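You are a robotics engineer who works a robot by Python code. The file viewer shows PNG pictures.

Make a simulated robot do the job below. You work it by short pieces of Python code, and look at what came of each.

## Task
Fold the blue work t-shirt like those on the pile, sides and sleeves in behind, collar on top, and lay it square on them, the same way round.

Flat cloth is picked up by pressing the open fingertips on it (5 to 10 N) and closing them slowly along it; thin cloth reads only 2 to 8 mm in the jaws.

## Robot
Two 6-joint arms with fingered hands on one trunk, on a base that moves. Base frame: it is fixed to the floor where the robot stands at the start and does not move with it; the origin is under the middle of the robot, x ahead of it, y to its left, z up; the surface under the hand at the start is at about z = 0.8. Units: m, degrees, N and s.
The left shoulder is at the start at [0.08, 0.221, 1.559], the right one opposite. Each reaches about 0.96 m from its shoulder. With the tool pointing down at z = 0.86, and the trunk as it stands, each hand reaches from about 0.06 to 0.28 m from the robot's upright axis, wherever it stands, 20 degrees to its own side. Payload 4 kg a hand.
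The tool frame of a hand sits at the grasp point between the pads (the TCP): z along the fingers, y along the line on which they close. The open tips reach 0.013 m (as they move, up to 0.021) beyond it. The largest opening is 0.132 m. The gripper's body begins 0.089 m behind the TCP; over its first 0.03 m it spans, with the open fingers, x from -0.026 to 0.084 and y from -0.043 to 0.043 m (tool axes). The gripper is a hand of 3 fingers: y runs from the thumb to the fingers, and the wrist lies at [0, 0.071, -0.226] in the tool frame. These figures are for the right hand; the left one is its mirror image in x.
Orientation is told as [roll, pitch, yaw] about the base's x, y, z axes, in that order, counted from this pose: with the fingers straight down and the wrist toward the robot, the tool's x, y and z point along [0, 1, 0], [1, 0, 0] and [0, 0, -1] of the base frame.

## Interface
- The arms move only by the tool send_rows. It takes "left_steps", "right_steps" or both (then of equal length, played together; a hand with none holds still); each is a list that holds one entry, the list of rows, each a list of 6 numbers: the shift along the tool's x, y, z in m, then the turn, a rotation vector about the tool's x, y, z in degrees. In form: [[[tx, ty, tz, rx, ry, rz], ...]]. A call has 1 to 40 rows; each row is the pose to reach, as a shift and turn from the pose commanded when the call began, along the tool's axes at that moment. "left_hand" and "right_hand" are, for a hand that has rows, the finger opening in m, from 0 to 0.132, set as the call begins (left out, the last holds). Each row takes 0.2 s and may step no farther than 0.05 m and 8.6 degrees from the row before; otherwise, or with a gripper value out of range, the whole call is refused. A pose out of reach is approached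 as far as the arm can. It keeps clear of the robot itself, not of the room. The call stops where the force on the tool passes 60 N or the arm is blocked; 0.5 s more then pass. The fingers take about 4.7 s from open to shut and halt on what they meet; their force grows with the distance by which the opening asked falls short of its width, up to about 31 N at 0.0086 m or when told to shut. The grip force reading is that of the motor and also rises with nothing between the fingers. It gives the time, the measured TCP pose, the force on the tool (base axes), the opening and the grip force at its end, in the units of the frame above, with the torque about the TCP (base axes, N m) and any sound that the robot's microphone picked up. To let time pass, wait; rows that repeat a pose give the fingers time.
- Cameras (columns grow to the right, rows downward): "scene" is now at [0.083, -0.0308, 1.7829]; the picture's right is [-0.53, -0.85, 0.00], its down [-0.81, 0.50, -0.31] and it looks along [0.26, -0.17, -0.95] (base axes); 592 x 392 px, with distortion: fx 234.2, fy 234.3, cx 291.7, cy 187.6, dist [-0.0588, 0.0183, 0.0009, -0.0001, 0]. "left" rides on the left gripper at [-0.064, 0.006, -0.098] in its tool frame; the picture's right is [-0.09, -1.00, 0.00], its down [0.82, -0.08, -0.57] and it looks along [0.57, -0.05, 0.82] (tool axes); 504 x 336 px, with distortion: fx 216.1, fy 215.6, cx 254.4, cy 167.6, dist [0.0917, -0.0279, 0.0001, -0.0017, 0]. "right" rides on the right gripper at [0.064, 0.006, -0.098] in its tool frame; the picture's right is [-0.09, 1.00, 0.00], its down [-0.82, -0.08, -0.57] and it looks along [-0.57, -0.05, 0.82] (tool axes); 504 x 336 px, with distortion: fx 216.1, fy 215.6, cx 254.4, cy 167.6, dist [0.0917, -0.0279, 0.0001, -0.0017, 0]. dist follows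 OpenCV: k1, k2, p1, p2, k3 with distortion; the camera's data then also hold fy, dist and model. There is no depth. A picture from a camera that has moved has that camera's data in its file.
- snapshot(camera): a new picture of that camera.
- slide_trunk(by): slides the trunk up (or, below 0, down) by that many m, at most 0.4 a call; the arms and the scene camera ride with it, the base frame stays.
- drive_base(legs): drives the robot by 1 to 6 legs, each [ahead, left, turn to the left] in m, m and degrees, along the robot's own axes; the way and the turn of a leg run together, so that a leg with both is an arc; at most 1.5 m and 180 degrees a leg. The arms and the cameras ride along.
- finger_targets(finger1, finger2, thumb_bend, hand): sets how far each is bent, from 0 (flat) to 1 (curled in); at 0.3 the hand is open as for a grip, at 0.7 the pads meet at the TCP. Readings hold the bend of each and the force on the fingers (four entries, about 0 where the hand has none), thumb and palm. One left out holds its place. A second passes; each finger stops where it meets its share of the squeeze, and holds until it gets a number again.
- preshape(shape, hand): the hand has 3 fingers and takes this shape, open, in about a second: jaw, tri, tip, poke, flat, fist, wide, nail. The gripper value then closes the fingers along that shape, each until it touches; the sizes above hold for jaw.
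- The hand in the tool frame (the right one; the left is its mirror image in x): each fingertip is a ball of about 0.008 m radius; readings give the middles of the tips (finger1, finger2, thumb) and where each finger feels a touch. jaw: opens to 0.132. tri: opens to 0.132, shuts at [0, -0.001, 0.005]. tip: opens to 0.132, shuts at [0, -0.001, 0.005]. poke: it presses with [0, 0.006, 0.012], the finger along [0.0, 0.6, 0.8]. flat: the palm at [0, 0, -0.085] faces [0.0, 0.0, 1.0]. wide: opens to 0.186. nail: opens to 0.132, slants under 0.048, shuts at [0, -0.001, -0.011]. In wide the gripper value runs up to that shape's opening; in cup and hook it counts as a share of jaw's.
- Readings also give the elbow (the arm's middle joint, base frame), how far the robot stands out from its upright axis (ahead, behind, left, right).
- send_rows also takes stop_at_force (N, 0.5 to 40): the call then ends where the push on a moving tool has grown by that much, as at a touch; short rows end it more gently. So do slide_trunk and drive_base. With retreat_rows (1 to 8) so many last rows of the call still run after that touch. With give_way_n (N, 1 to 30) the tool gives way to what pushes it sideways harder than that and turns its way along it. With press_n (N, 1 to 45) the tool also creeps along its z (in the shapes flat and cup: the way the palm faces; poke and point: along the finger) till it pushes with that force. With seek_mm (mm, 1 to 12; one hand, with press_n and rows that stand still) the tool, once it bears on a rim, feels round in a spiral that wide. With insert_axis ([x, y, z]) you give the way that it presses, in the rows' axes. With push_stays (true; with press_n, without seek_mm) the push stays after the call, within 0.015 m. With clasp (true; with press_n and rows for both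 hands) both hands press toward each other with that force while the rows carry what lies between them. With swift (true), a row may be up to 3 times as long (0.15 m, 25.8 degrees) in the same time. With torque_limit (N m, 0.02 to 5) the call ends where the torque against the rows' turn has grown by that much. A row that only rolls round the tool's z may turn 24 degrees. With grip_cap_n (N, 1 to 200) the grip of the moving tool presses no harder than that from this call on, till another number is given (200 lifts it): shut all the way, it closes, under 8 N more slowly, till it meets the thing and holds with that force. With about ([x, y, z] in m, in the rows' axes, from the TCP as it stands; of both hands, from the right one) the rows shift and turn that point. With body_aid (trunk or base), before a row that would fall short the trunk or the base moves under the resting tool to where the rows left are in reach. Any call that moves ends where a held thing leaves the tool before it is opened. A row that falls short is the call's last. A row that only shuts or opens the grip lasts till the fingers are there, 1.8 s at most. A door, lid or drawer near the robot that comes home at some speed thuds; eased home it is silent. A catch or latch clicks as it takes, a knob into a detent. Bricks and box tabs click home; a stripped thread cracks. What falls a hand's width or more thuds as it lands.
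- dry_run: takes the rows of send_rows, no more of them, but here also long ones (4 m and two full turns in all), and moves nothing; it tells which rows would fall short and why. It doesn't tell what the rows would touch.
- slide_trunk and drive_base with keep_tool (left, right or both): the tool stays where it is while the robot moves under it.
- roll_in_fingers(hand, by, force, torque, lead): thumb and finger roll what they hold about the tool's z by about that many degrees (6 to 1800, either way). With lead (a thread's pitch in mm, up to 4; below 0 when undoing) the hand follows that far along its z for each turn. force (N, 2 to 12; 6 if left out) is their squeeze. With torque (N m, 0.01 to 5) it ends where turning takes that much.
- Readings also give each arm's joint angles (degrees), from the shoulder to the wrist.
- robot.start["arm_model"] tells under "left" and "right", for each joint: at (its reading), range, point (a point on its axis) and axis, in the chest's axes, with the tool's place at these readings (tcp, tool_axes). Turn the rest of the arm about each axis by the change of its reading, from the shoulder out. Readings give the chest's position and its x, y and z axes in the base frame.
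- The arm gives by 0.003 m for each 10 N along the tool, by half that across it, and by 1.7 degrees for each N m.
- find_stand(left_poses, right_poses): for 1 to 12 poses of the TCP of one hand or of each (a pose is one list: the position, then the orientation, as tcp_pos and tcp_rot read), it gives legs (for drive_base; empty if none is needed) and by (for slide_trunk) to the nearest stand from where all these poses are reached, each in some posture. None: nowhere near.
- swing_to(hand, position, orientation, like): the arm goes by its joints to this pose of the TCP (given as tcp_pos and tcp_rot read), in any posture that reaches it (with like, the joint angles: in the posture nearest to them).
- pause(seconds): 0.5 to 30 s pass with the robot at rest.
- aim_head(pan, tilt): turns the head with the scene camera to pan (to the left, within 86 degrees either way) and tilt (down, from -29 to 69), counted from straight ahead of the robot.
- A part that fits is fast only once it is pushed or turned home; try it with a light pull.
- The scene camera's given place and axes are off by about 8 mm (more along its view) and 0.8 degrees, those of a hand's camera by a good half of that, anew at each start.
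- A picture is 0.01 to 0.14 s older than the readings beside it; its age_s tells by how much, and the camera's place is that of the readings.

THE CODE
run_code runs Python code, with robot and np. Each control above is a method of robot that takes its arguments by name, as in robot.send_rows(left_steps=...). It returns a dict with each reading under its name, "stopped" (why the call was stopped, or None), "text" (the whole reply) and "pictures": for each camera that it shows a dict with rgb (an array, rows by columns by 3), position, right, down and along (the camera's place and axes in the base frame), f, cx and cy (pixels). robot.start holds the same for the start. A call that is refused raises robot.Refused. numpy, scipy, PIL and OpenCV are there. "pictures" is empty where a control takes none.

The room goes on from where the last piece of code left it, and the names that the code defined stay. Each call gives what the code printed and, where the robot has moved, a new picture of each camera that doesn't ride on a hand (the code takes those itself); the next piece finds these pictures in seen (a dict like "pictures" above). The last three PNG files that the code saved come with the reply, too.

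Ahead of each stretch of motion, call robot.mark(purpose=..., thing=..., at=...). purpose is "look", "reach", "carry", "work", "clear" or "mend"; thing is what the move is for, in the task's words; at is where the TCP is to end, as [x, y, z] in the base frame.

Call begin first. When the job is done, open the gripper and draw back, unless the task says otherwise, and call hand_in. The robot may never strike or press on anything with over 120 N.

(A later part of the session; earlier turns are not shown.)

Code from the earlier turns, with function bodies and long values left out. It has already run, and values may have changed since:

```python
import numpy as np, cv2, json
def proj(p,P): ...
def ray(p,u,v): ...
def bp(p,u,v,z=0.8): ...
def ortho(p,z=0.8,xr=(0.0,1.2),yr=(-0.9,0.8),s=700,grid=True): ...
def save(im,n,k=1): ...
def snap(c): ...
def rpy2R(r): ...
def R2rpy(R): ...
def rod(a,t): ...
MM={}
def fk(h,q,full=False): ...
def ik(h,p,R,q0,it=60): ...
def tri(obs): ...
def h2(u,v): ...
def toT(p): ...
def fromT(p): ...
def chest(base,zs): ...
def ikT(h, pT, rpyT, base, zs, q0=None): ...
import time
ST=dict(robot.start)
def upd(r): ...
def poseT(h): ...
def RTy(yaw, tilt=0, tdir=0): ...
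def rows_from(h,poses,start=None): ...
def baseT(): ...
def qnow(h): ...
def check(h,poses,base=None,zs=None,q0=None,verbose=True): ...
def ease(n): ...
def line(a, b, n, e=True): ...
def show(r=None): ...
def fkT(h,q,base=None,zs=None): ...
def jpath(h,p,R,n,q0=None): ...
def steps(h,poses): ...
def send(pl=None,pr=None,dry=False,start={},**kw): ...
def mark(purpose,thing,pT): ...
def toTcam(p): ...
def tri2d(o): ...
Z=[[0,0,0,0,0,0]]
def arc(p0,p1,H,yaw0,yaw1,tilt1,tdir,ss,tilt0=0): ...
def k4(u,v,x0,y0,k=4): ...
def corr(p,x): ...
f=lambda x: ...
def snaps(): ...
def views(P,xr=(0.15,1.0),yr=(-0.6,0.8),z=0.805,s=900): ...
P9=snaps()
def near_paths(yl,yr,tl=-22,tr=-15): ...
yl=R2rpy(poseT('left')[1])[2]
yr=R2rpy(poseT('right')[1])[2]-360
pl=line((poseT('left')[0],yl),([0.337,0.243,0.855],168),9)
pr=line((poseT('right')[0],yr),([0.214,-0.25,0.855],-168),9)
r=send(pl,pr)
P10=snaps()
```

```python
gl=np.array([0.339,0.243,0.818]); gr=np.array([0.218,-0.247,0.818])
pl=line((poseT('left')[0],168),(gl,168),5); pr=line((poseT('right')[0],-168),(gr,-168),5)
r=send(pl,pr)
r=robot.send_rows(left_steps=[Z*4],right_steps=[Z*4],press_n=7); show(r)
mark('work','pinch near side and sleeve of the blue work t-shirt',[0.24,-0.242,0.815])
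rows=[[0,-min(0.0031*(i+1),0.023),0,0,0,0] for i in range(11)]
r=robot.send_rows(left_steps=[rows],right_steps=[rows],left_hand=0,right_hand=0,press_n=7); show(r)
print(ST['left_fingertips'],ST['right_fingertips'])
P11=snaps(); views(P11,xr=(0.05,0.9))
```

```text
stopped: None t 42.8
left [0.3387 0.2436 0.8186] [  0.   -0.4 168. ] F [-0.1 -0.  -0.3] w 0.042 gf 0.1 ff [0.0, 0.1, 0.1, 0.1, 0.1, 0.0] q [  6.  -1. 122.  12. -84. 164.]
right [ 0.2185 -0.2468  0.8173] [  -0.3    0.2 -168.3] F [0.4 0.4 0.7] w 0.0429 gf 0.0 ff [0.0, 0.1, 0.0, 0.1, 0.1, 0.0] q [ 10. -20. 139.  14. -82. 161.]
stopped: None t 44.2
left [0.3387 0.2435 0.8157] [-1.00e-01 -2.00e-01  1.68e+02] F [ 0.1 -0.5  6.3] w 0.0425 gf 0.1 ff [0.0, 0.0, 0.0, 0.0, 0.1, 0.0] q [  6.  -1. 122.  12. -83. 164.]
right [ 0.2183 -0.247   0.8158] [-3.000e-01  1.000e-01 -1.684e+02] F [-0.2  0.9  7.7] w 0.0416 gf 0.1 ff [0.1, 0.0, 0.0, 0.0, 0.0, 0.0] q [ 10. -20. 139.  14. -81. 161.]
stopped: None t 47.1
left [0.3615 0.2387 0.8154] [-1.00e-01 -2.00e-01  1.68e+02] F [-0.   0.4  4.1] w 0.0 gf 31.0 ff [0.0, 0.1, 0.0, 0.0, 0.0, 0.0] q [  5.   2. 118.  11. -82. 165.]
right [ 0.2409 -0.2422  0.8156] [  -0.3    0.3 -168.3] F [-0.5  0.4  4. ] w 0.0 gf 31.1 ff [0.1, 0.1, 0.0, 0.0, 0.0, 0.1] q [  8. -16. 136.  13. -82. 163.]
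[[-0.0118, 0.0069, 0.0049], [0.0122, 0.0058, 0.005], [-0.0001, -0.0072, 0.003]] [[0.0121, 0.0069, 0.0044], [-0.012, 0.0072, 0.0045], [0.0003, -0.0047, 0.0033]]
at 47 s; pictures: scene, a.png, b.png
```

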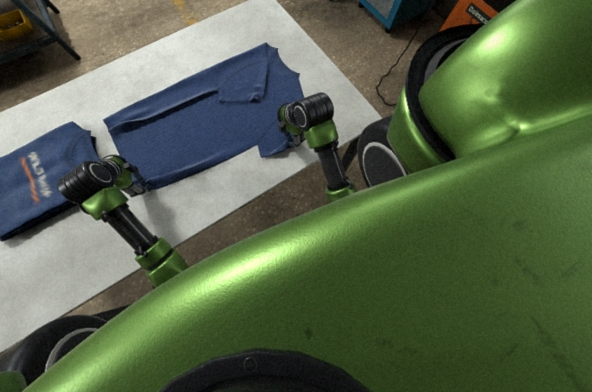

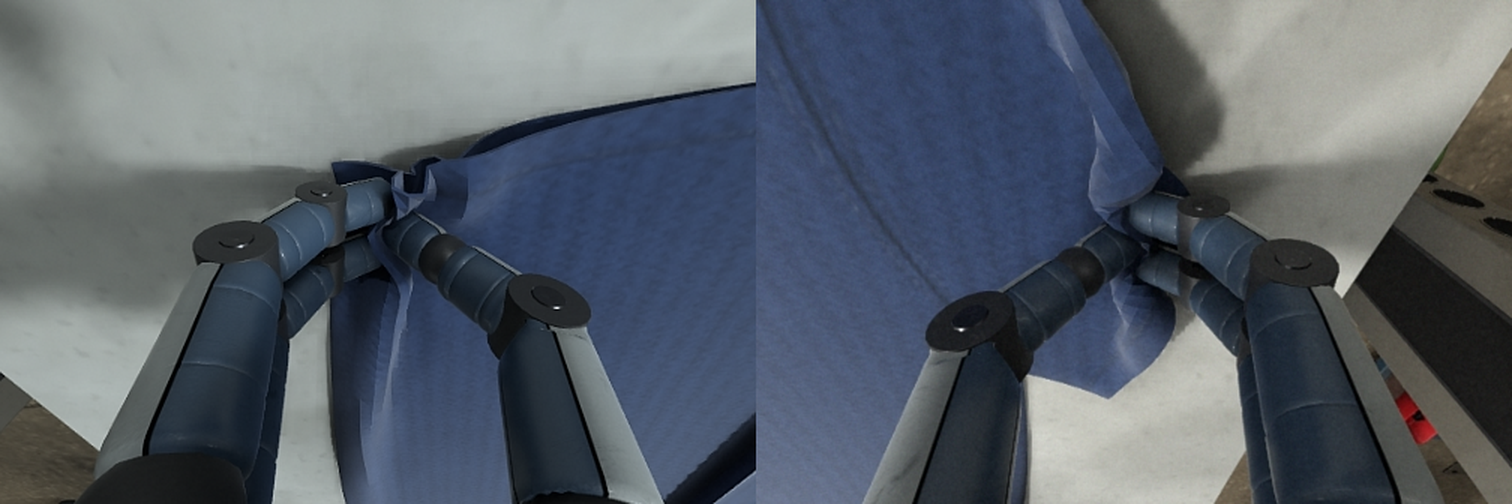

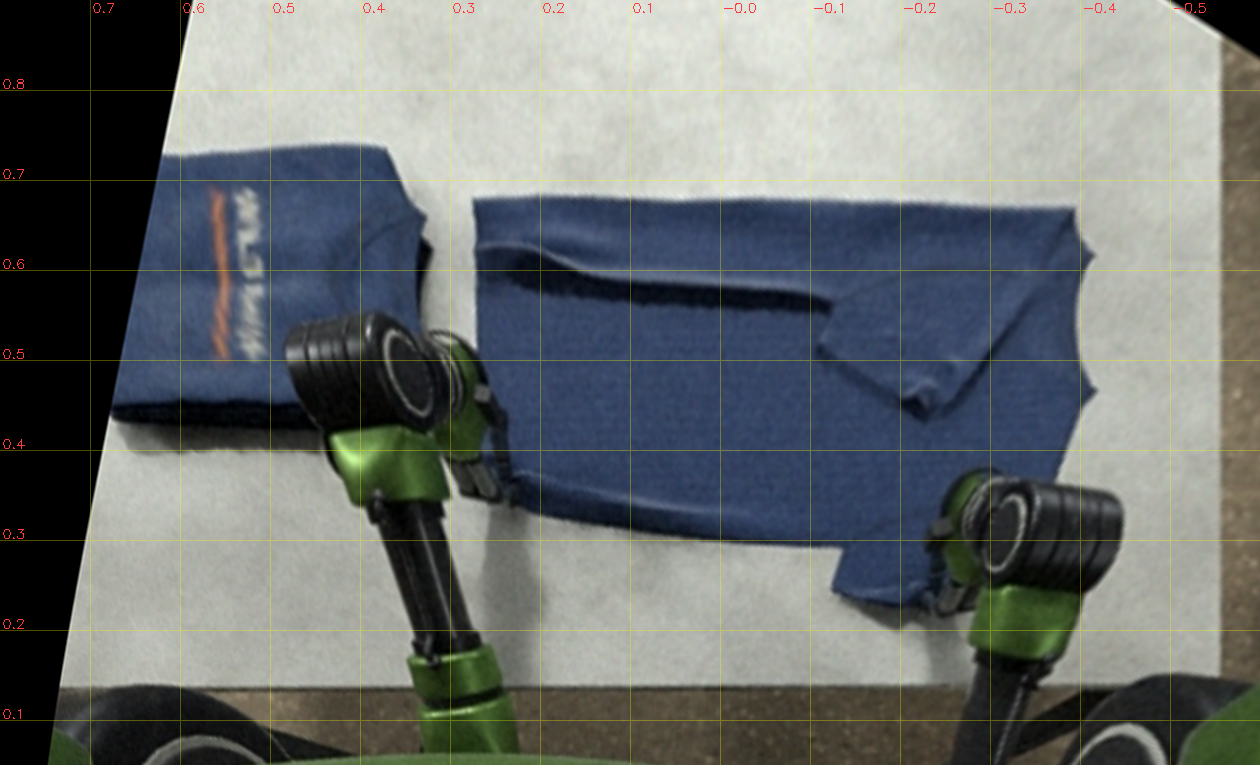

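```python
l0=poseT('left')[0].copy(); r0=poseT('right')[0].copy()
l1=np.array([0.462,l0[1]+0.002,0.828]); r1=np.array([0.563,r0[1],0.833])
s2=ease(22)*0.5+0.5*np.arange(1,23)/22
AL=arc(l0,l1,0.045,168,168,-22,0,s2); AR=arc(r0,r1,0.13,-168.3,-170,-15,0,s2)
check('left',AL);check('right',AR); print(steps('right',AR))
mark('work','fold near side and sleeve of the blue work t-shirt in',r1)
r=send(AL,AR)
P12=snaps(); views(P12,xr=(0.2,0.9))
save(np.hstack([ortho(P12['left'],z=0.806,xr=(0.3,0.75),yr=(-0.3,0.35),s=1200),ortho(P12['right'],z=0.806,xr=(0.3,0.75),yr=(-0.35,0.3),s=1200)]),'c.png')
```

```text
left maxerr 0.0002 min [  4.   3.  81.   9. -98. 165.] max [  5.  31. 118.  11. -84. 168.] end [  4.  31.  81.   9. -95. 168.] maxstep 2.7
right maxerr 0.0000 min [   3.  -15.   59.    8. -110.  164.] max [  7.  43. 139.  12. -79. 171.] end [  3.  43.  59.   8. -79. 168.] maxstep 6.2
(np.float64(0.025918459797474105), np.float64(0.8471905727125668))
stopped: None t 52.2
left [0.4623 0.2404 0.8254] [  4.6 -21.2 167.2] F [ 0.2  0.6 -1.4] w 0.0 gf 30.8 ff [0.1, 0.0, 0.0, 0.0, 0.0, 0.0] q [  4.  30.  82.   9. -95. 168.]
right [ 0.5631 -0.2418  0.8298] [  -2.7  -14.8 -169.6] F [0.3 1.  0.7] w 0.0 gf 31.4 ff [0.0, 0.0, 0.1, 0.0, 0.1, 0.0] q [  3.  43.  61.   8. -79. 168.]
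at 52 s; pictures: scene, a.png, b.png, c.png
```

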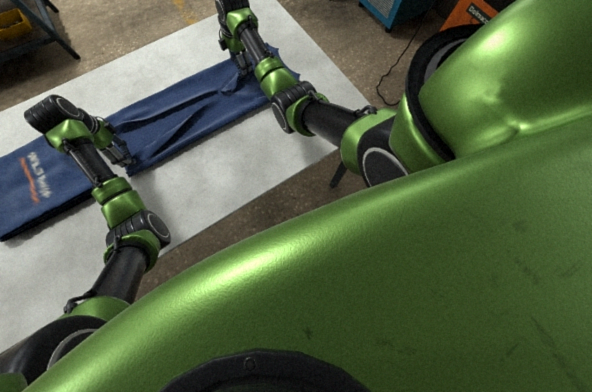

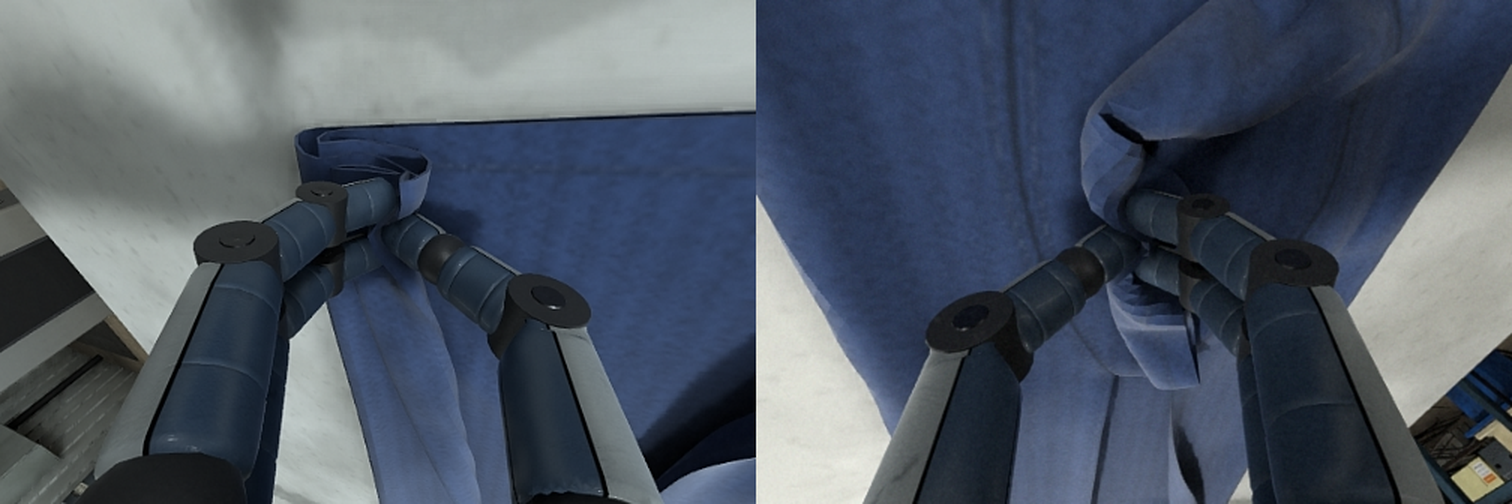

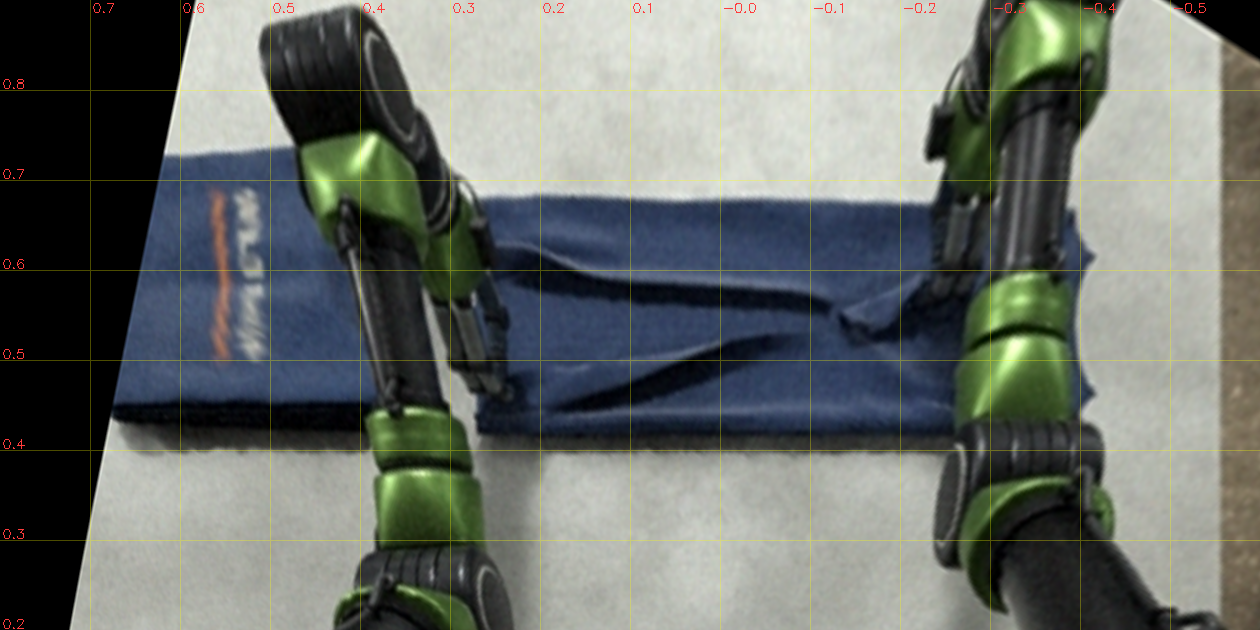

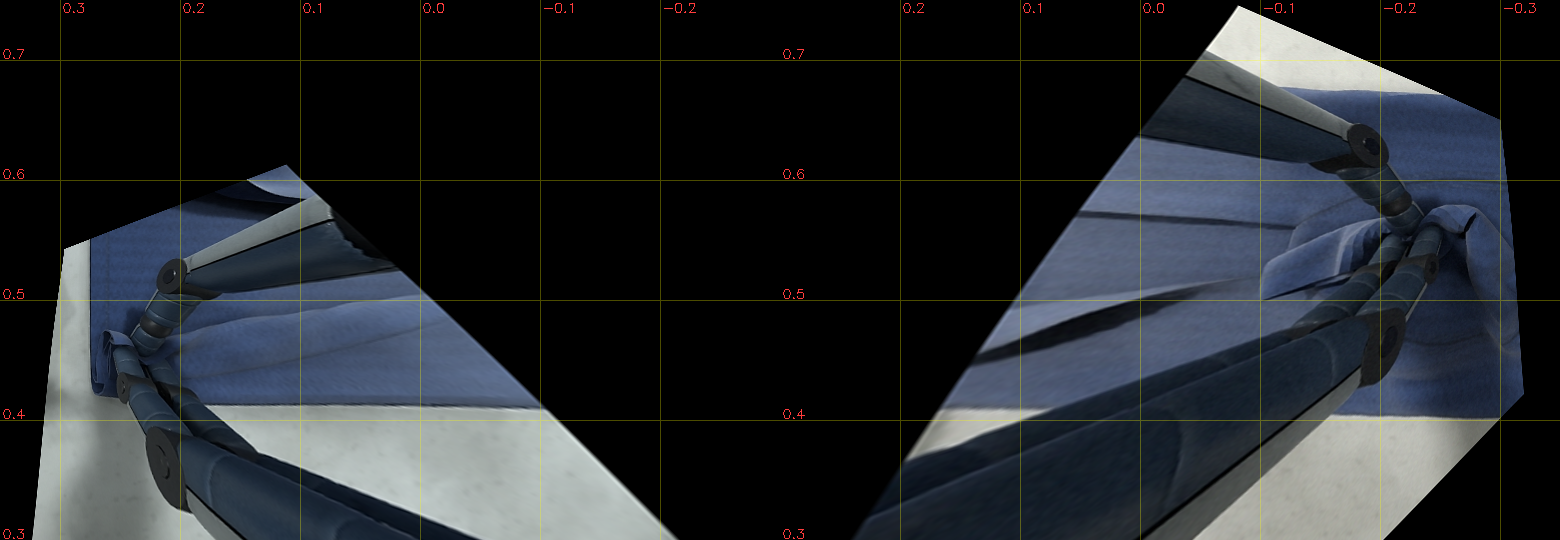

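```python
mark('clear','near side of the blue work t-shirt',[0.675,-0.24,0.87])
a=([0.462,0.2404,0.827],168,-22,0); b=([0.486,0.237,0.828],168,-3,0); c=([0.562,0.232,0.829],166,12,0); d=([0.575,0.232,0.875],160,8,0)
pl=line(a,b,8,e=False)+line(b,c,8,e=False)+line(c,d,3,e=False)
a=([0.563,-0.242,0.832],-170,-15,0); b=([0.587,-0.238,0.834],-170,0,0); c=([0.668,-0.238,0.835],-168,12,0); d=([0.675,-0.238,0.88],-162,8,0)
pr=line(a,b,8,e=False)+line(b,c,8,e=False)+line(c,d,3,e=False)
check('left',pl);check('right',pr)
r=send(pl,pr,left_hand=0.042,right_hand=0.042)
P13=snaps(); views(P13,xr=(0.2,0.9))
save(np.hstack([ortho(P13['left'],z=0.806,xr=(0.3,0.75),yr=(-0.3,0.35),s=1200),ortho(P13['right'],z=0.806,xr=(0.3,0.75),yr=(-0.35,0.3),s=1200)]),'c.png')
```

```text
left maxerr 0.0002 min [  3.  22.  82.   9. -93. 156.] max [  4.  31.  93.  16. -61. 168.] end [  4.  31.  84.  16. -71. 156.] maxstep 3.5
right maxerr 0.0002 min [  3.  36.  53.   8. -78. 155.] max [  3.  49.  71.  16. -48. 168.] end [  3.  49.  53.  16. -57. 155.] maxstep 3.1
stopped: None t 56.7
left [0.5749 0.2325 0.8746] [ -2.6   7.  159.8] F [ 0.3 -0.6 -0.8] w 0.0421 gf 0.0 ff [0.0, 0.1, 0.1, 0.0, 0.0, 0.0] q [  4.  31.  85.  16. -72. 156.]
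right [ 0.6756 -0.2377  0.8796] [   2.6    7.3 -161.7] F [ 0.1  0.  -0.3] w 0.0436 gf 0.0 ff [0.0, 0.0, 0.1, 0.0, 0.0, 0.0] q [  3.  49.  55.  16. -58. 155.]
at 57 s; pictures: scene, a.png, b.png, c.png
```

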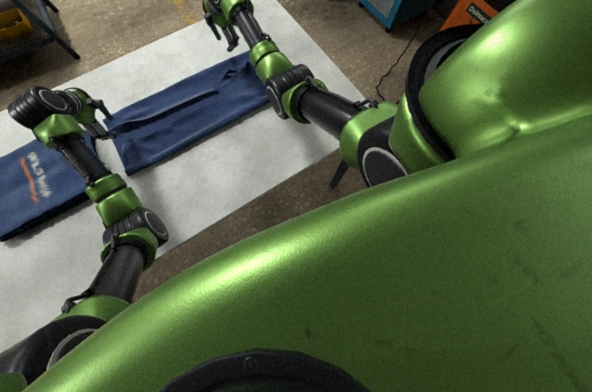

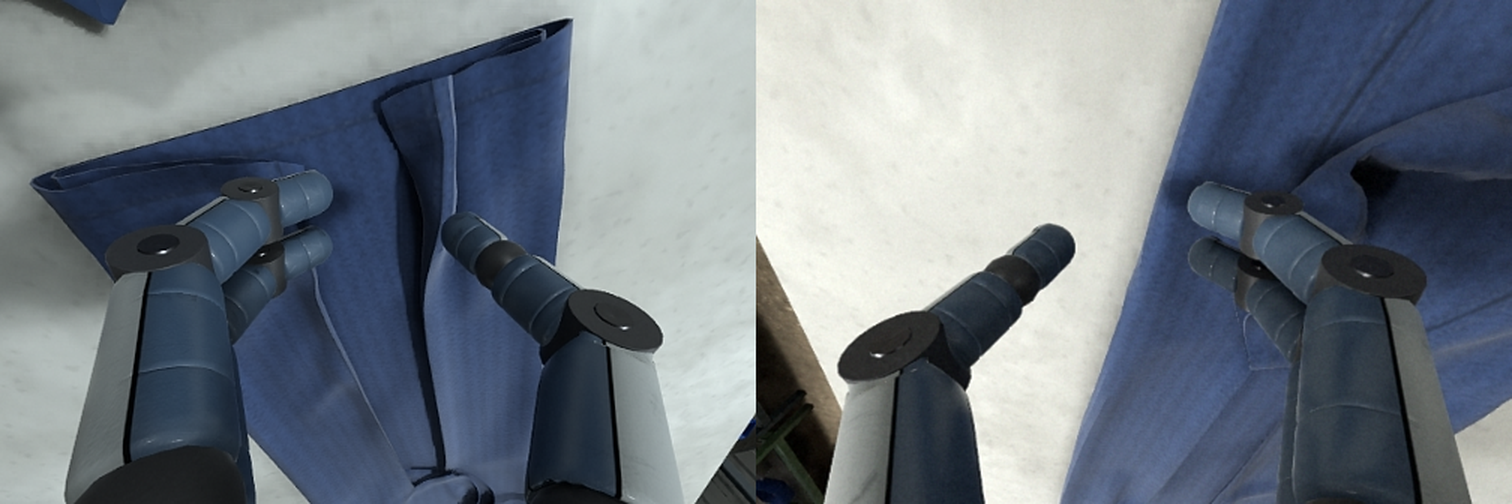

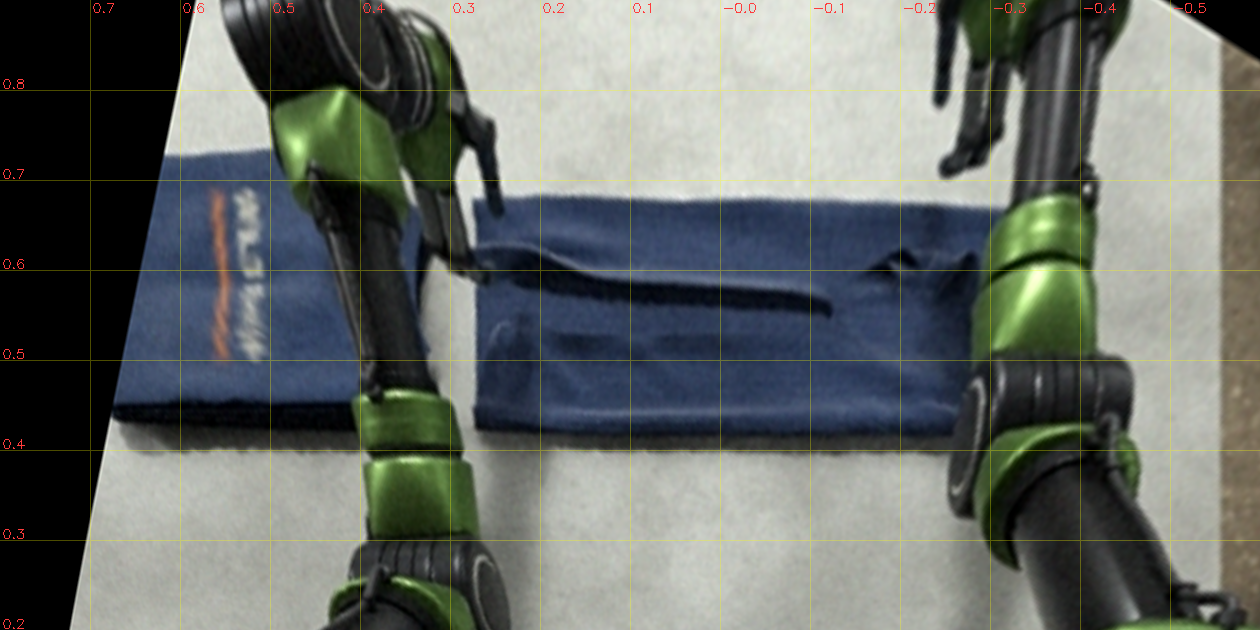

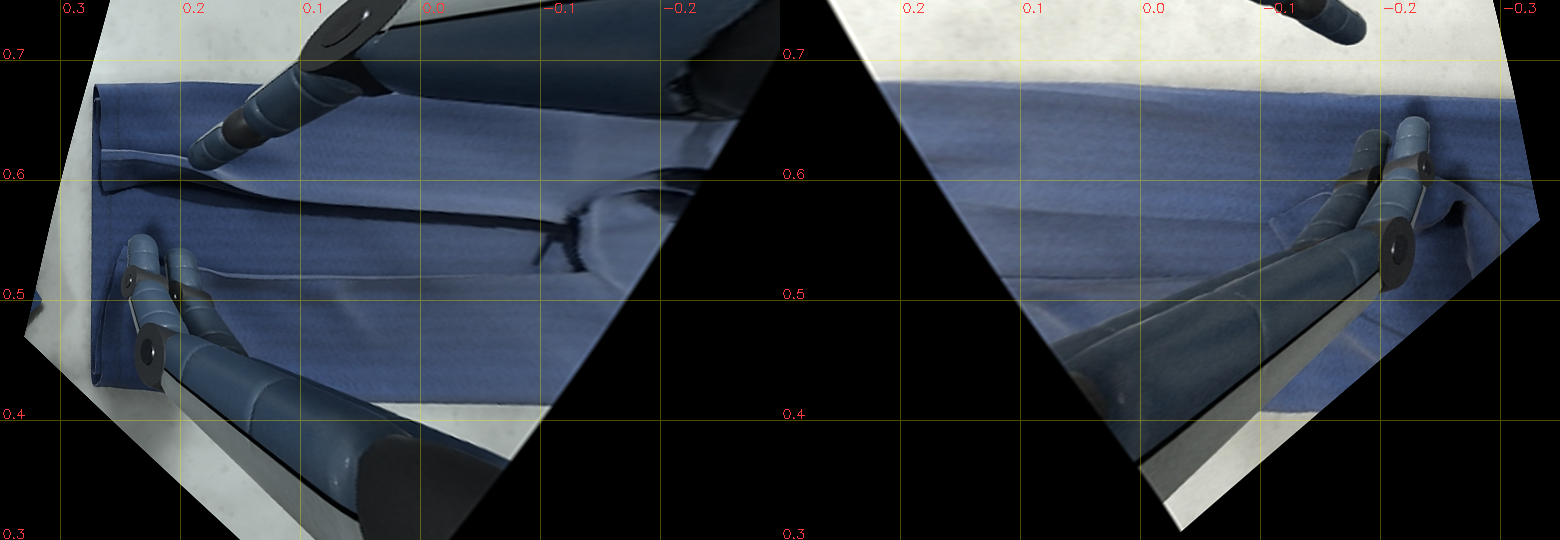

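```python
save(P13['right']['rgb'][0:336,220:504],'a.png',3.5)
save(P13['left']['rgb'][270:336,230:370],'b.png',7)
save(P13['scene']['rgb'][20:150,170:320],'c.png',7)
```

```text
at 57 s; pictures: a.png, b.png, c.png
```

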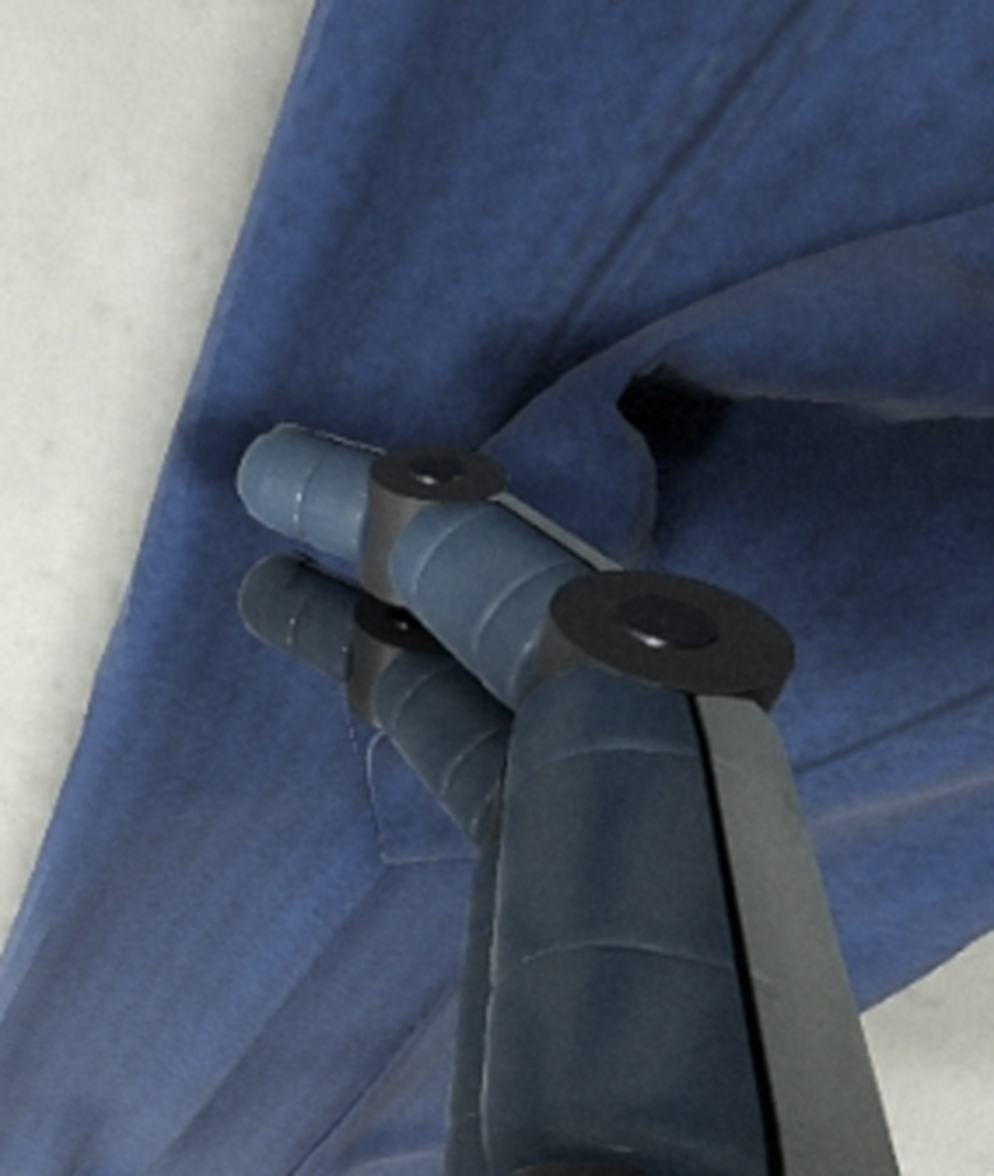

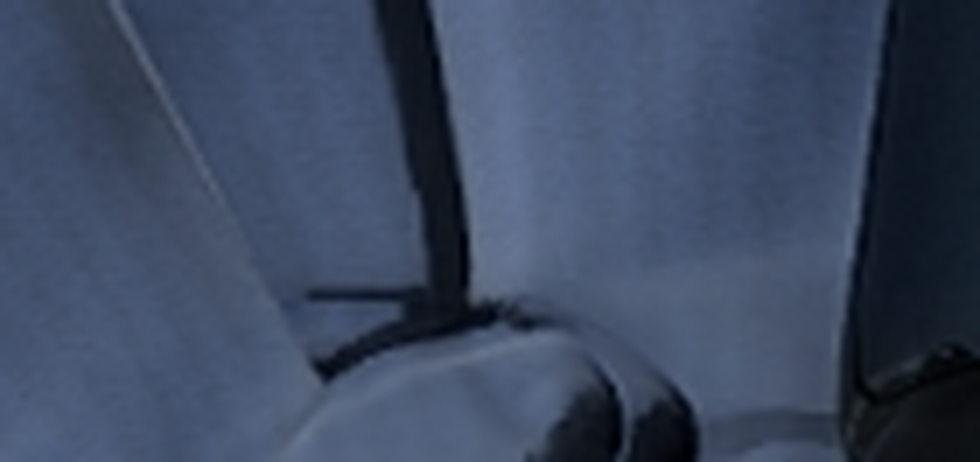

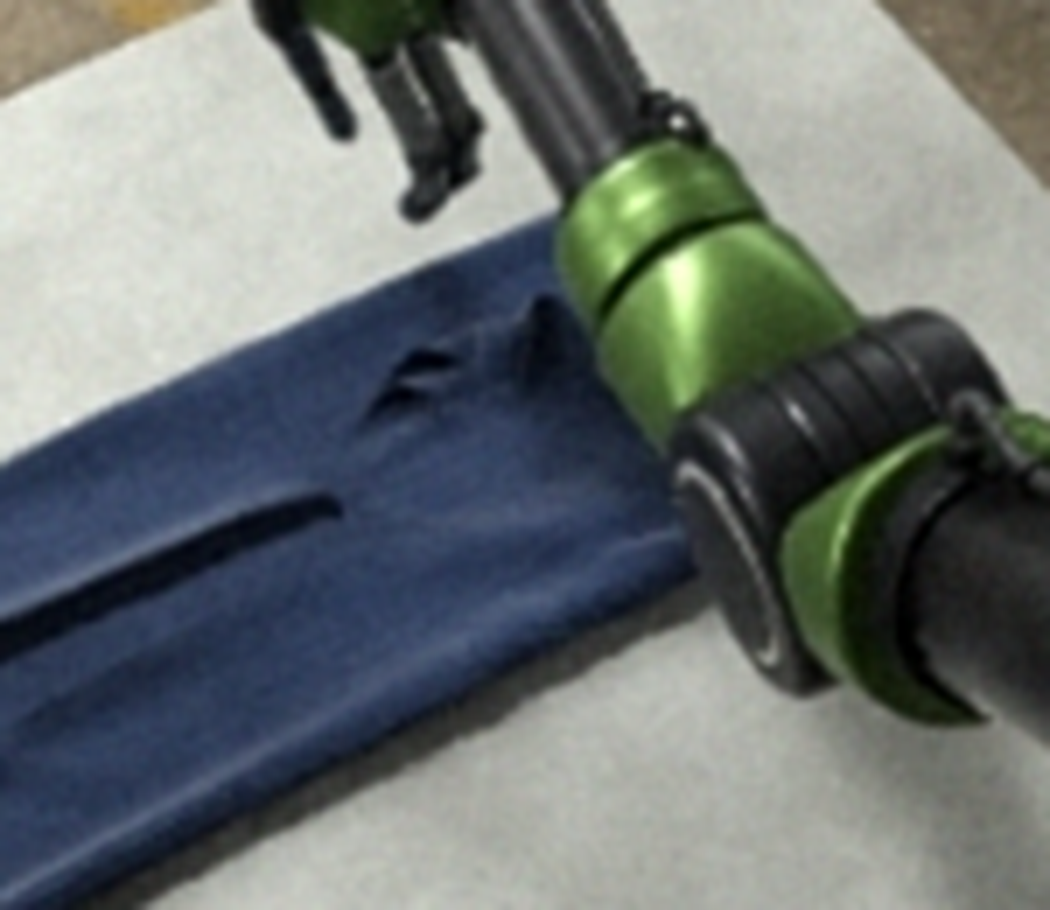

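```python
print('leg foot',bp(P13['scene'],333,186,0.0),'leg top',bp(P13['scene'],347,160,0.4))
print(ST['stands out'])
def caps(h,q,base,zs):
    Rb,c=chest(base,zs); p,R,pts,axs=fk(h,q,True); p=Rb@p+c;R=Rb@R;pts=pts@Rb.T+c;axs=axs@Rb.T
    sx=1 if h=='right' else -1
    return [(pts[1],pts[2],0.055),(pts[2]-axs[2]*0.03,pts[2]+axs[2]*0.03,0.05),(pts[2],pts[3],0.045),(pts[3],pts[4],0.035),(pts[4]-axs[4]*0.02,pts[4]+axs[4]*0.02,0.04),(pts[4],p+R@[0,0,-0.13],0.038),(p+R@[0,0,-0.13],p+R@[0,0,-0.04],0.035),(p+R@[sx*0.03,0,-0.105],p+R@[sx*0.064,0.006,-0.105],0.02)]
def segd(a,b,c,d):
    t=np.linspace(0,1,9)[:,None]; A=a+(b-a)*t; v=d-c; s=np.clip(((A-c)@v)/(v@v+1e-12),0,1)[:,None]; return np.linalg.norm(A-(c+s*v),axis=1).min()
def clear(ql,qr,base,zs,skipcam=True):
    A=caps('left',ql,base,zs);B=caps('right',qr,base,zs)
    return min(segd(a[0],a[1],b[0],b[1])-a[2]-b[2] for i,a in enumerate(A) for j,b in enumerate(B) if not(skipcam and i>=6 and j>=6))
def evalp(pl,pr,base,zs):
    res=[]
    for h,ps in(('left',pl),('right',pr)):
        q,e=ikT(h,ps[0][0],ps[0][1],base,zs,SEED(h,ps[0][1],base))
        qs,es=check(h,ps,base,zs,q,False); res.append((qs,es))
        if es.max()>0.002: return None
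    mg=min(np.minimum(qs-MM[h]['rg'][:,0],MM[h]['rg'][:,1]-qs).min() for h,(qs,es) in zip(('left','right'),res))
    me=min(qs[:,2].min() for qs,es in res)
    cl=min(clear(a,b,base,zs) for a,b in zip(res[0][0],res[1][0]))
    return mg,me,cl,res
def SEED(h,R,base):
    yaw=(np.degrees(np.arctan2(R[1,1],R[0,1]))-base[2]+180)%360-180; s=1 if h=='left' else -1
    return [0,35,60,s*np.sign(yaw)*30,-85,s*yaw]
import itertools
s5=np.linspace(0,1,7)
for yl in [90,-90]:
    pl=arc([0.648,0.233,0.818],[0.64,-0.36,0.84],0.2,yl,yl,12,90,s5); pr=arc([0.458,0.233,0.818],[0.45,-0.36,0.84],0.2,-90,-90,12,90,s5)
    out=[]
    for xb,yb,hd,zs in itertools.product([0,-0.07],[-0.2,-0.1,0,0.1],[-45,-30,-15,0],[1.274,1.35,1.43]):
        e=evalp(pl,pr,(xb,yb,hd),zs)
        if e: out.append((round(e[0]),round(e[1]),round(e[2],3),xb,yb,hd,zs))
    print(yl); [print(o) for o in sorted(out,key=lambda o:-min(o[0],o[2]*300))[:10]]
```

```text
leg foot [ 0.17314809 -0.53230323  0.        ] leg top [ 0.18205832 -0.54151368  0.4       ]
[0.89, 0.29, 0.32, 0.32]
90
-90
at 57 s; pictures: none, as the robot has not moved
```

```python
for base,zs in [((0,0,-15),1.35),((0,-0.05,-15),1.42),((-0.03,0,0),1.35),((0,0.05,-30),1.40)]:
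  print(base,zs)
  for h,y,X in [('left',90,0.648),('left',-90,0.648),('right',-90,0.458)]:
    ps=arc([X,0.233,0.818],[X,-0.34,0.84],0.2,y,y,12,90,s5)
    q,e=ikT(h,ps[0][0],ps[0][1],base,zs,SEED(h,ps[0][1],base)); qs,es=check(h,ps,base,zs,q,False)
    print(h,y,np.round(es,3),'elbow',np.round(qs[:,2]),'q6',np.round(qs[:,4]),'q1',np.round(qs[:,0]))
```

```text
(0, 0, -15) 1.35
left 90 [0.    0.    0.012 0.    0.    0.    0.052] elbow [77. 91. 97. 90. 70. 27. 27.] q6 [-106. -115. -115. -111.  -96.  -70.  -62.] q1 [ 27.  22.  10.  -6. -19. -27. -30.]
left -90 [0.    0.    0.069 0.106 0.014 0.078 0.128] elbow [79. 90. 89. 71. 12. 12. 12.] q6 [-101. -114. -115. -115. -115. -109. -104.] q1 [ 12.   7.  -5. -19. -29. -35. -36.]
right -90 [0.    0.    0.    0.    0.045 0.059 0.024] elbow [ 57.  80. 101. 113. 112. 101.  85.] q6 [ -66.  -83. -100. -114. -115. -115. -115.] q1 [-57. -54. -43. -26.  -7.   7.  12.]
(0, -0.05, -15) 1.42
left 90 [0.    0.    0.    0.    0.    0.    0.052] elbow [60. 81. 93. 90. 73. 36.  2.] q6 [ -99. -110. -113. -107.  -94.  -70.  -47.] q1 [ 32.  28.  15.  -1. -15. -24. -27.]
left -90 [0.    0.    0.017 0.069 0.032 0.074 0.143] elbow [68. 84. 87. 75. 35.  2.  2.] q6 [ -88. -103. -115. -115. -115. -106. -104.] q1 [ 17.  12.  -0. -15. -26. -32. -34.]
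right -90 [0.018 0.    0.    0.    0.    0.    0.   ] elbow [ 20.  61.  89. 106. 108.  97.  79.] q6 [ -45.  -69.  -88. -103. -112. -115. -109.] q1 [-61. -57. -48. -32. -13.   1.   6.]
(-0.03, 0, 0) 1.35
left 90 [0.    0.    0.    0.    0.    0.071 0.125] elbow [52. 69. 75. 64. 24. 24. 24.] q6 [ -95. -106. -108. -101.  -77.  -69.  -62.] q1 [  8.   4.  -7. -21. -32. -39. -42.]
left -90 [0.    0.    0.022 0.017 0.06  0.133 0.18 ] elbow [53. 66. 63. 31. 31. 31. 31.] q6 [ -94. -108. -115. -115. -115. -114. -108.] q1 [ -5. -10. -20. -32. -41. -46. -48.]
right -90 [0.    0.    0.    0.007 0.06  0.077 0.043] elbow [ 67.  88. 107. 119. 118. 106.  90.] q6 [ -69.  -86. -103. -115. -115. -115. -115.] q1 [-43. -40. -29. -10.  11.  25.  30.]
(0, 0.05, -30) 1.4
left 90 [0.    0.    0.    0.    0.    0.    0.052] elbow [ 80.  96. 104.  97.  76.  37.   2.] q6 [-102. -112. -114. -108.  -94.  -70.  -46.] q1 [ 42.  37.  23.   6.  -7. -15. -18.]
left -90 [0.    0.    0.069 0.115 0.06  0.071 0.144] elbow [82. 95. 95. 78. 33.  2.  2.] q6 [ -98. -112. -115. -115. -115. -107. -106.] q1 [ 25.  20.   7.  -7. -17. -23. -24.]
right -90 [0.    0.    0.    0.    0.023 0.024 0.   ] elbow [37. 68. 89. 99. 94. 78. 55.] q6 [ -60.  -79.  -97. -111. -115. -115. -110.] q1 [-65. -61. -50. -34. -17.  -5.  -1.]
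at 57 s; pictures: none, as the robot has not moved
```

```python
def search(pl,pr,xbs,ybs,hds,zss,n=8):
    out=[]
    for xb,yb,hd,zs in itertools.product(xbs,ybs,hds,zss):
        e=evalp(pl,pr,(xb,yb,hd),zs)
        if e: out.append((round(e[0]),round(e[1]),round(float(e[2]),3),xb,yb,hd,zs))
    for o in sorted(out,key=lambda o:-min(o[0],o[2]*300))[:n]: print(o)
    return out
print('hem start, left -90')
o=search([(np.array([0.648,0.233,0.818]),RTy(-90)),(np.array([0.648,0.12,1.0]),RTy(-90,20,-60))],[(np.array([0.458,0.233,0.818]),RTy(-90)),(np.array([0.458,0.12,1.0]),RTy(-90,10,-90))],[0,-0.05],[0,0.1,0.2],[-30,-15,0],[1.35,1.42,1.48])
print('hem start, left +90')
o=search([(np.array([0.648,0.233,0.818]),RTy(90)),(np.array([0.648,0.12,1.0]),RTy(90,10,90))],[(np.array([0.458,0.233,0.818]),RTy(-90)),(np.array([0.458,0.12,1.0]),RTy(-90,0,-90))],[0,-0.05],[0,0.1,0.2],[-30,-15,0],[1.35,1.42,1.48])
print('hem end + pick, left -90')
o=search([(np.array([0.64,-0.33,0.84]),RTy(-90,10,90)),(np.array([0.64,-0.41,0.84]),RTy(-90)),(np.array([0.645,-0.1,0.822]),RTy(-90))],[(np.array([0.45,-0.33,0.84]),RTy(-90,10,90)),(np.array([0.45,-0.41,0.84]),RTy(-90)),(np.array([0.445,-0.1,0.822]),RTy(-90))],[0,-0.05],[-0.45,-0.35,-0.25],[-30,-15,0],[1.35,1.42,1.48])
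print('place')
o=search([(np.array([0.468,0.64,0.86]),RTy(90,15,-90)),(np.array([0.468,0.72,0.87]),RTy(90))],[(np.array([0.668,0.64,0.86]),RTy(90,15,-90)),(np.array([0.668,0.72,0.87]),RTy(90))],[0,-0.05],[0.4,0.5,0.6],[0,15,30,45],[1.35,1.42,1.48])
```

```text
hem start, left -90
(6, 29, 0.002, 0, 0.2, -15, 1.48)
(3, 24, -0.007, -0.05, 0.2, -15, 1.42)
(2, 45, -0.012, 0, 0.2, -30, 1.48)
(6, 47, -0.025, 0, 0.1, -15, 1.48)
(3, 39, -0.028, 0, 0.1, 0, 1.42)
(0, 33, -0.037, -0.05, 0.1, 0, 1.35)
(3, 45, -0.038, -0.05, 0.1, -15, 1.42)
(13, 19, -0.041, 0, 0, 0, 1.48)
hem start, left +90
(15, 19, 0.056, -0.05, 0.2, -15, 1.48)
(14, 50, 0.05, 0, 0.2, -15, 1.48)
(16, 45, 0.035, 0, 0.2, -30, 1.48)
(20, 23, 0.031, 0, 0.1, 0, 1.48)
(9, 49, 0.04, -0.05, 0.2, -15, 1.42)
(9, 61, 0.027, 0, 0.2, -30, 1.42)
(7, 66, 0.038, 0, 0.2, -15, 1.42)
(12, 43, 0.023, -0.05, 0.2, -30, 1.42)
hem end + pick, left -90
(3, 42, -0.055, 0, -0.25, -30, 1.42)
(8, 46, -0.057, 0, -0.45, 0, 1.35)
(1, 21, -0.061, 0, -0.25, -15, 1.35)
(7, 37, -0.061, -0.05, -0.35, -15, 1.35)
(8, 16, -0.07, 0, -0.35, 0, 1.35)
(17, 19, -0.07, -0.05, -0.45, 0, 1.35)
(0, 40, -0.07, -0.05, -0.25, -30, 1.35)
(9, 39, -0.071, 0, -0.35, -15, 1.42)
place
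(16, 18, 0.034, 0, 0.6, 30, 1.48)
(10, 12, 0.047, 0, 0.5, 45, 1.48)
(10, 12, 0.037, -0.05, 0.5, 45, 1.42)
(10, 12, 0.026, -0.05, 0.6, 30, 1.42)
(8, 34, 0.016, 0, 0.6, 45, 1.48)
(3, 48, 0.018, 0, 0.6, 30, 1.42)
(2, 34, 0.018, 0, 0.6, 15, 1.35)
(5, 24, -0.0, -0.05, 0.6, 45, 1.42)
at 57 s; pictures: none, as the robot has not moved
```

```python
save(np.hstack([P10['right']['rgb'][:,330:],P11['right']['rgb'][:,330:]]),'a.png',3)
save(ortho(P10['right'],z=0.25,xr=(-0.6,0.2),yr=(-0.5,0.4),s=900),'b.png')
save(P13['scene']['rgb'][130:230,290:400],'c.png',8)
print(P10['right']['position'])
```

```text
[ 0.22154008 -0.31302128  0.952     ]
at 57 s; pictures: a.png, b.png, c.png
```

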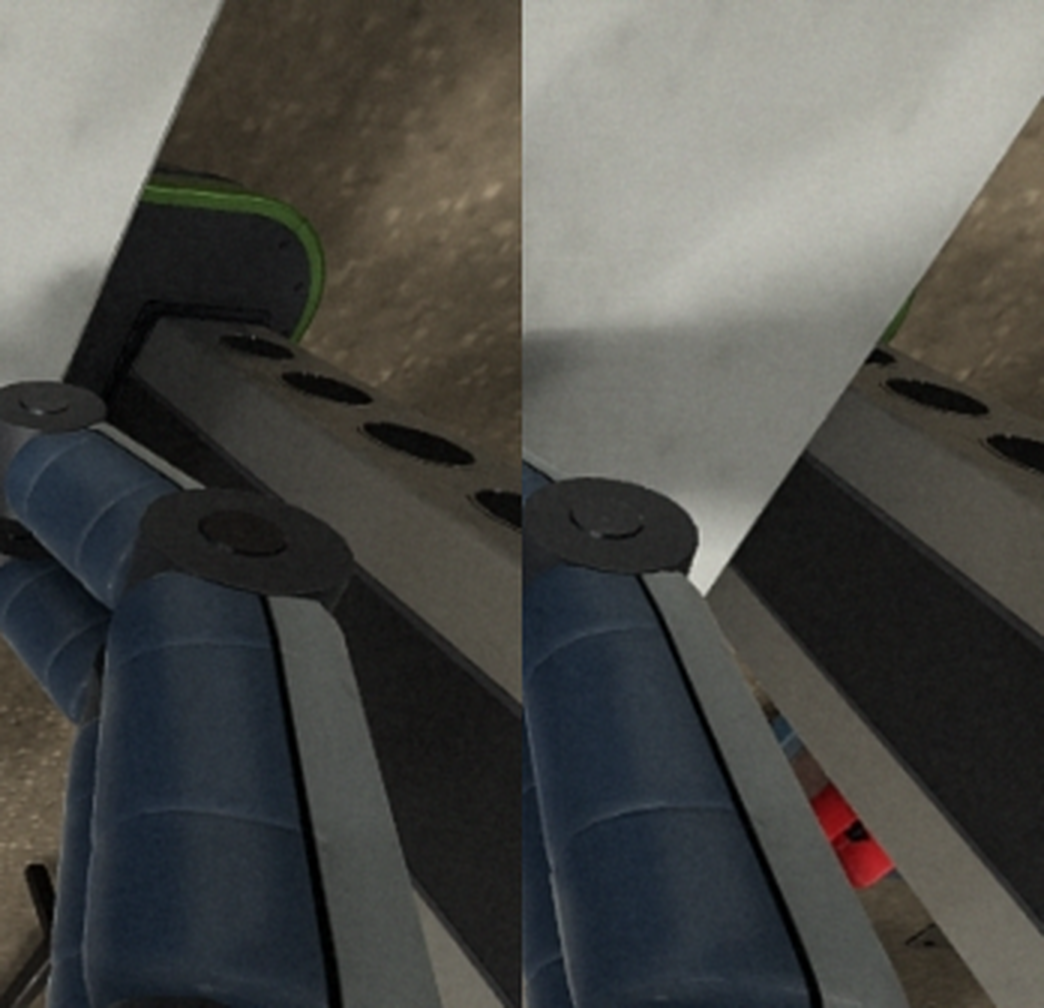

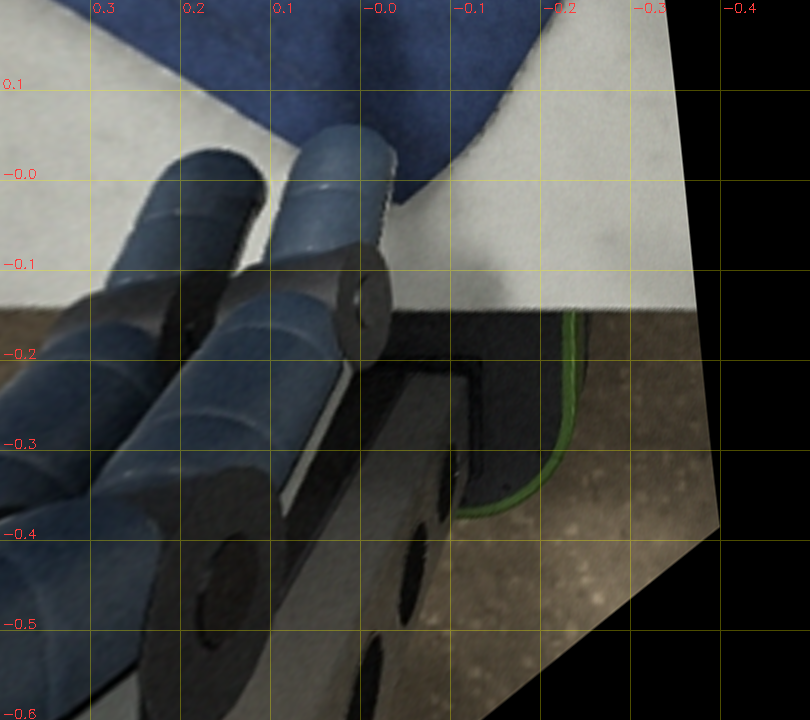

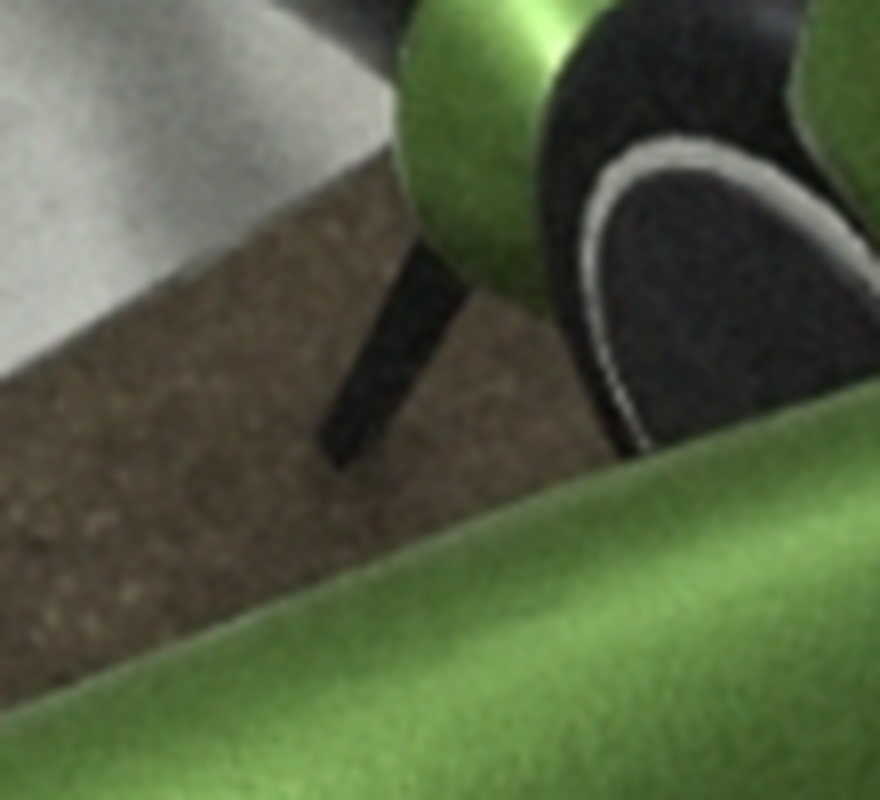

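```python
LEGS=[np.array([0.185,-0.525]),np.array([0.185,0.84])]
def legclear(base):
    c,s=np.cos(np.radians(base[2])),np.sin(np.radians(base[2])); out=[]
    for Lg in LEGS:
        d=Lg-np.array(base[:2]); x=c*d[0]+s*d[1]; y=-s*d[0]+c*d[1]
        dx=max(x-0.18,-0.13-x,0); dy=max(abs(y)-0.15,0); out.append(np.hypot(dx,dy)-0.1-0.028)
    return min(out)
def RT2(yaw,tY=0,tX=0):
    # lean the fingers by tY toward +Y and by tX toward +X
    return RTy(yaw,np.hypot(tX,tY),np.degrees(np.arctan2(tY,tX)))
def place_poses(dy,tx):
    pl=[(np.array([0.473,0.64,0.86]),RT2(90-dy,-15,0)),(np.array([0.473,0.72,0.87]),RT2(90-dy,0,0)),(np.array([0.473,0.5,0.98]),RT2(90-dy,-15,0))]
    pr=[(np.array([0.663,0.64,0.86]),RT2(90+dy,-15,tx)),(np.array([0.663,0.72,0.87]),RT2(90+dy,0,tx)),(np.array([0.663,0.5,0.98]),RT2(90+dy,-15,tx))]
    return pl,pr
t0=time.time(); out=[]
for dy,tx in [(0,0),(10,0),(0,10)]:
    pl,pr=place_poses(dy,tx)
    for xb,yb,hd,zs in itertools.product([0.03,-0.02,-0.07],[0.35,0.42,0.49,0.56],[20,35,50],[1.38,1.44,1.50]):
        b=(xb,yb,hd); lc=legclear(b)
        if lc<0.03: continue
        e=evalp(pl,pr,b,zs)
        if e: out.append((round(e[0]),round(e[1]),round(float(e[2]),3),round(float(lc),3),b,zs,dy,tx))
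for o in sorted(out,key=lambda o:-min(o[0],o[2]*300+5))[:20]: print(o)
print(time.time()-t0)
```

```text
(0, 39, -0.038, 0.038, (-0.02, 0.56, 50), 1.38, 10, 0)
(1, 45, -0.051, 0.061, (-0.07, 0.56, 35), 1.38, 0, 10)
(4, 19, -0.052, 0.038, (-0.02, 0.56, 50), 1.44, 0, 10)
(2, 35, -0.055, 0.061, (-0.07, 0.56, 35), 1.38, 10, 0)
(5, 15, -0.069, 0.061, (-0.07, 0.56, 35), 1.44, 0, 10)
9.690772294998169
at 57 s; pictures: none, as the robot has not moved
```

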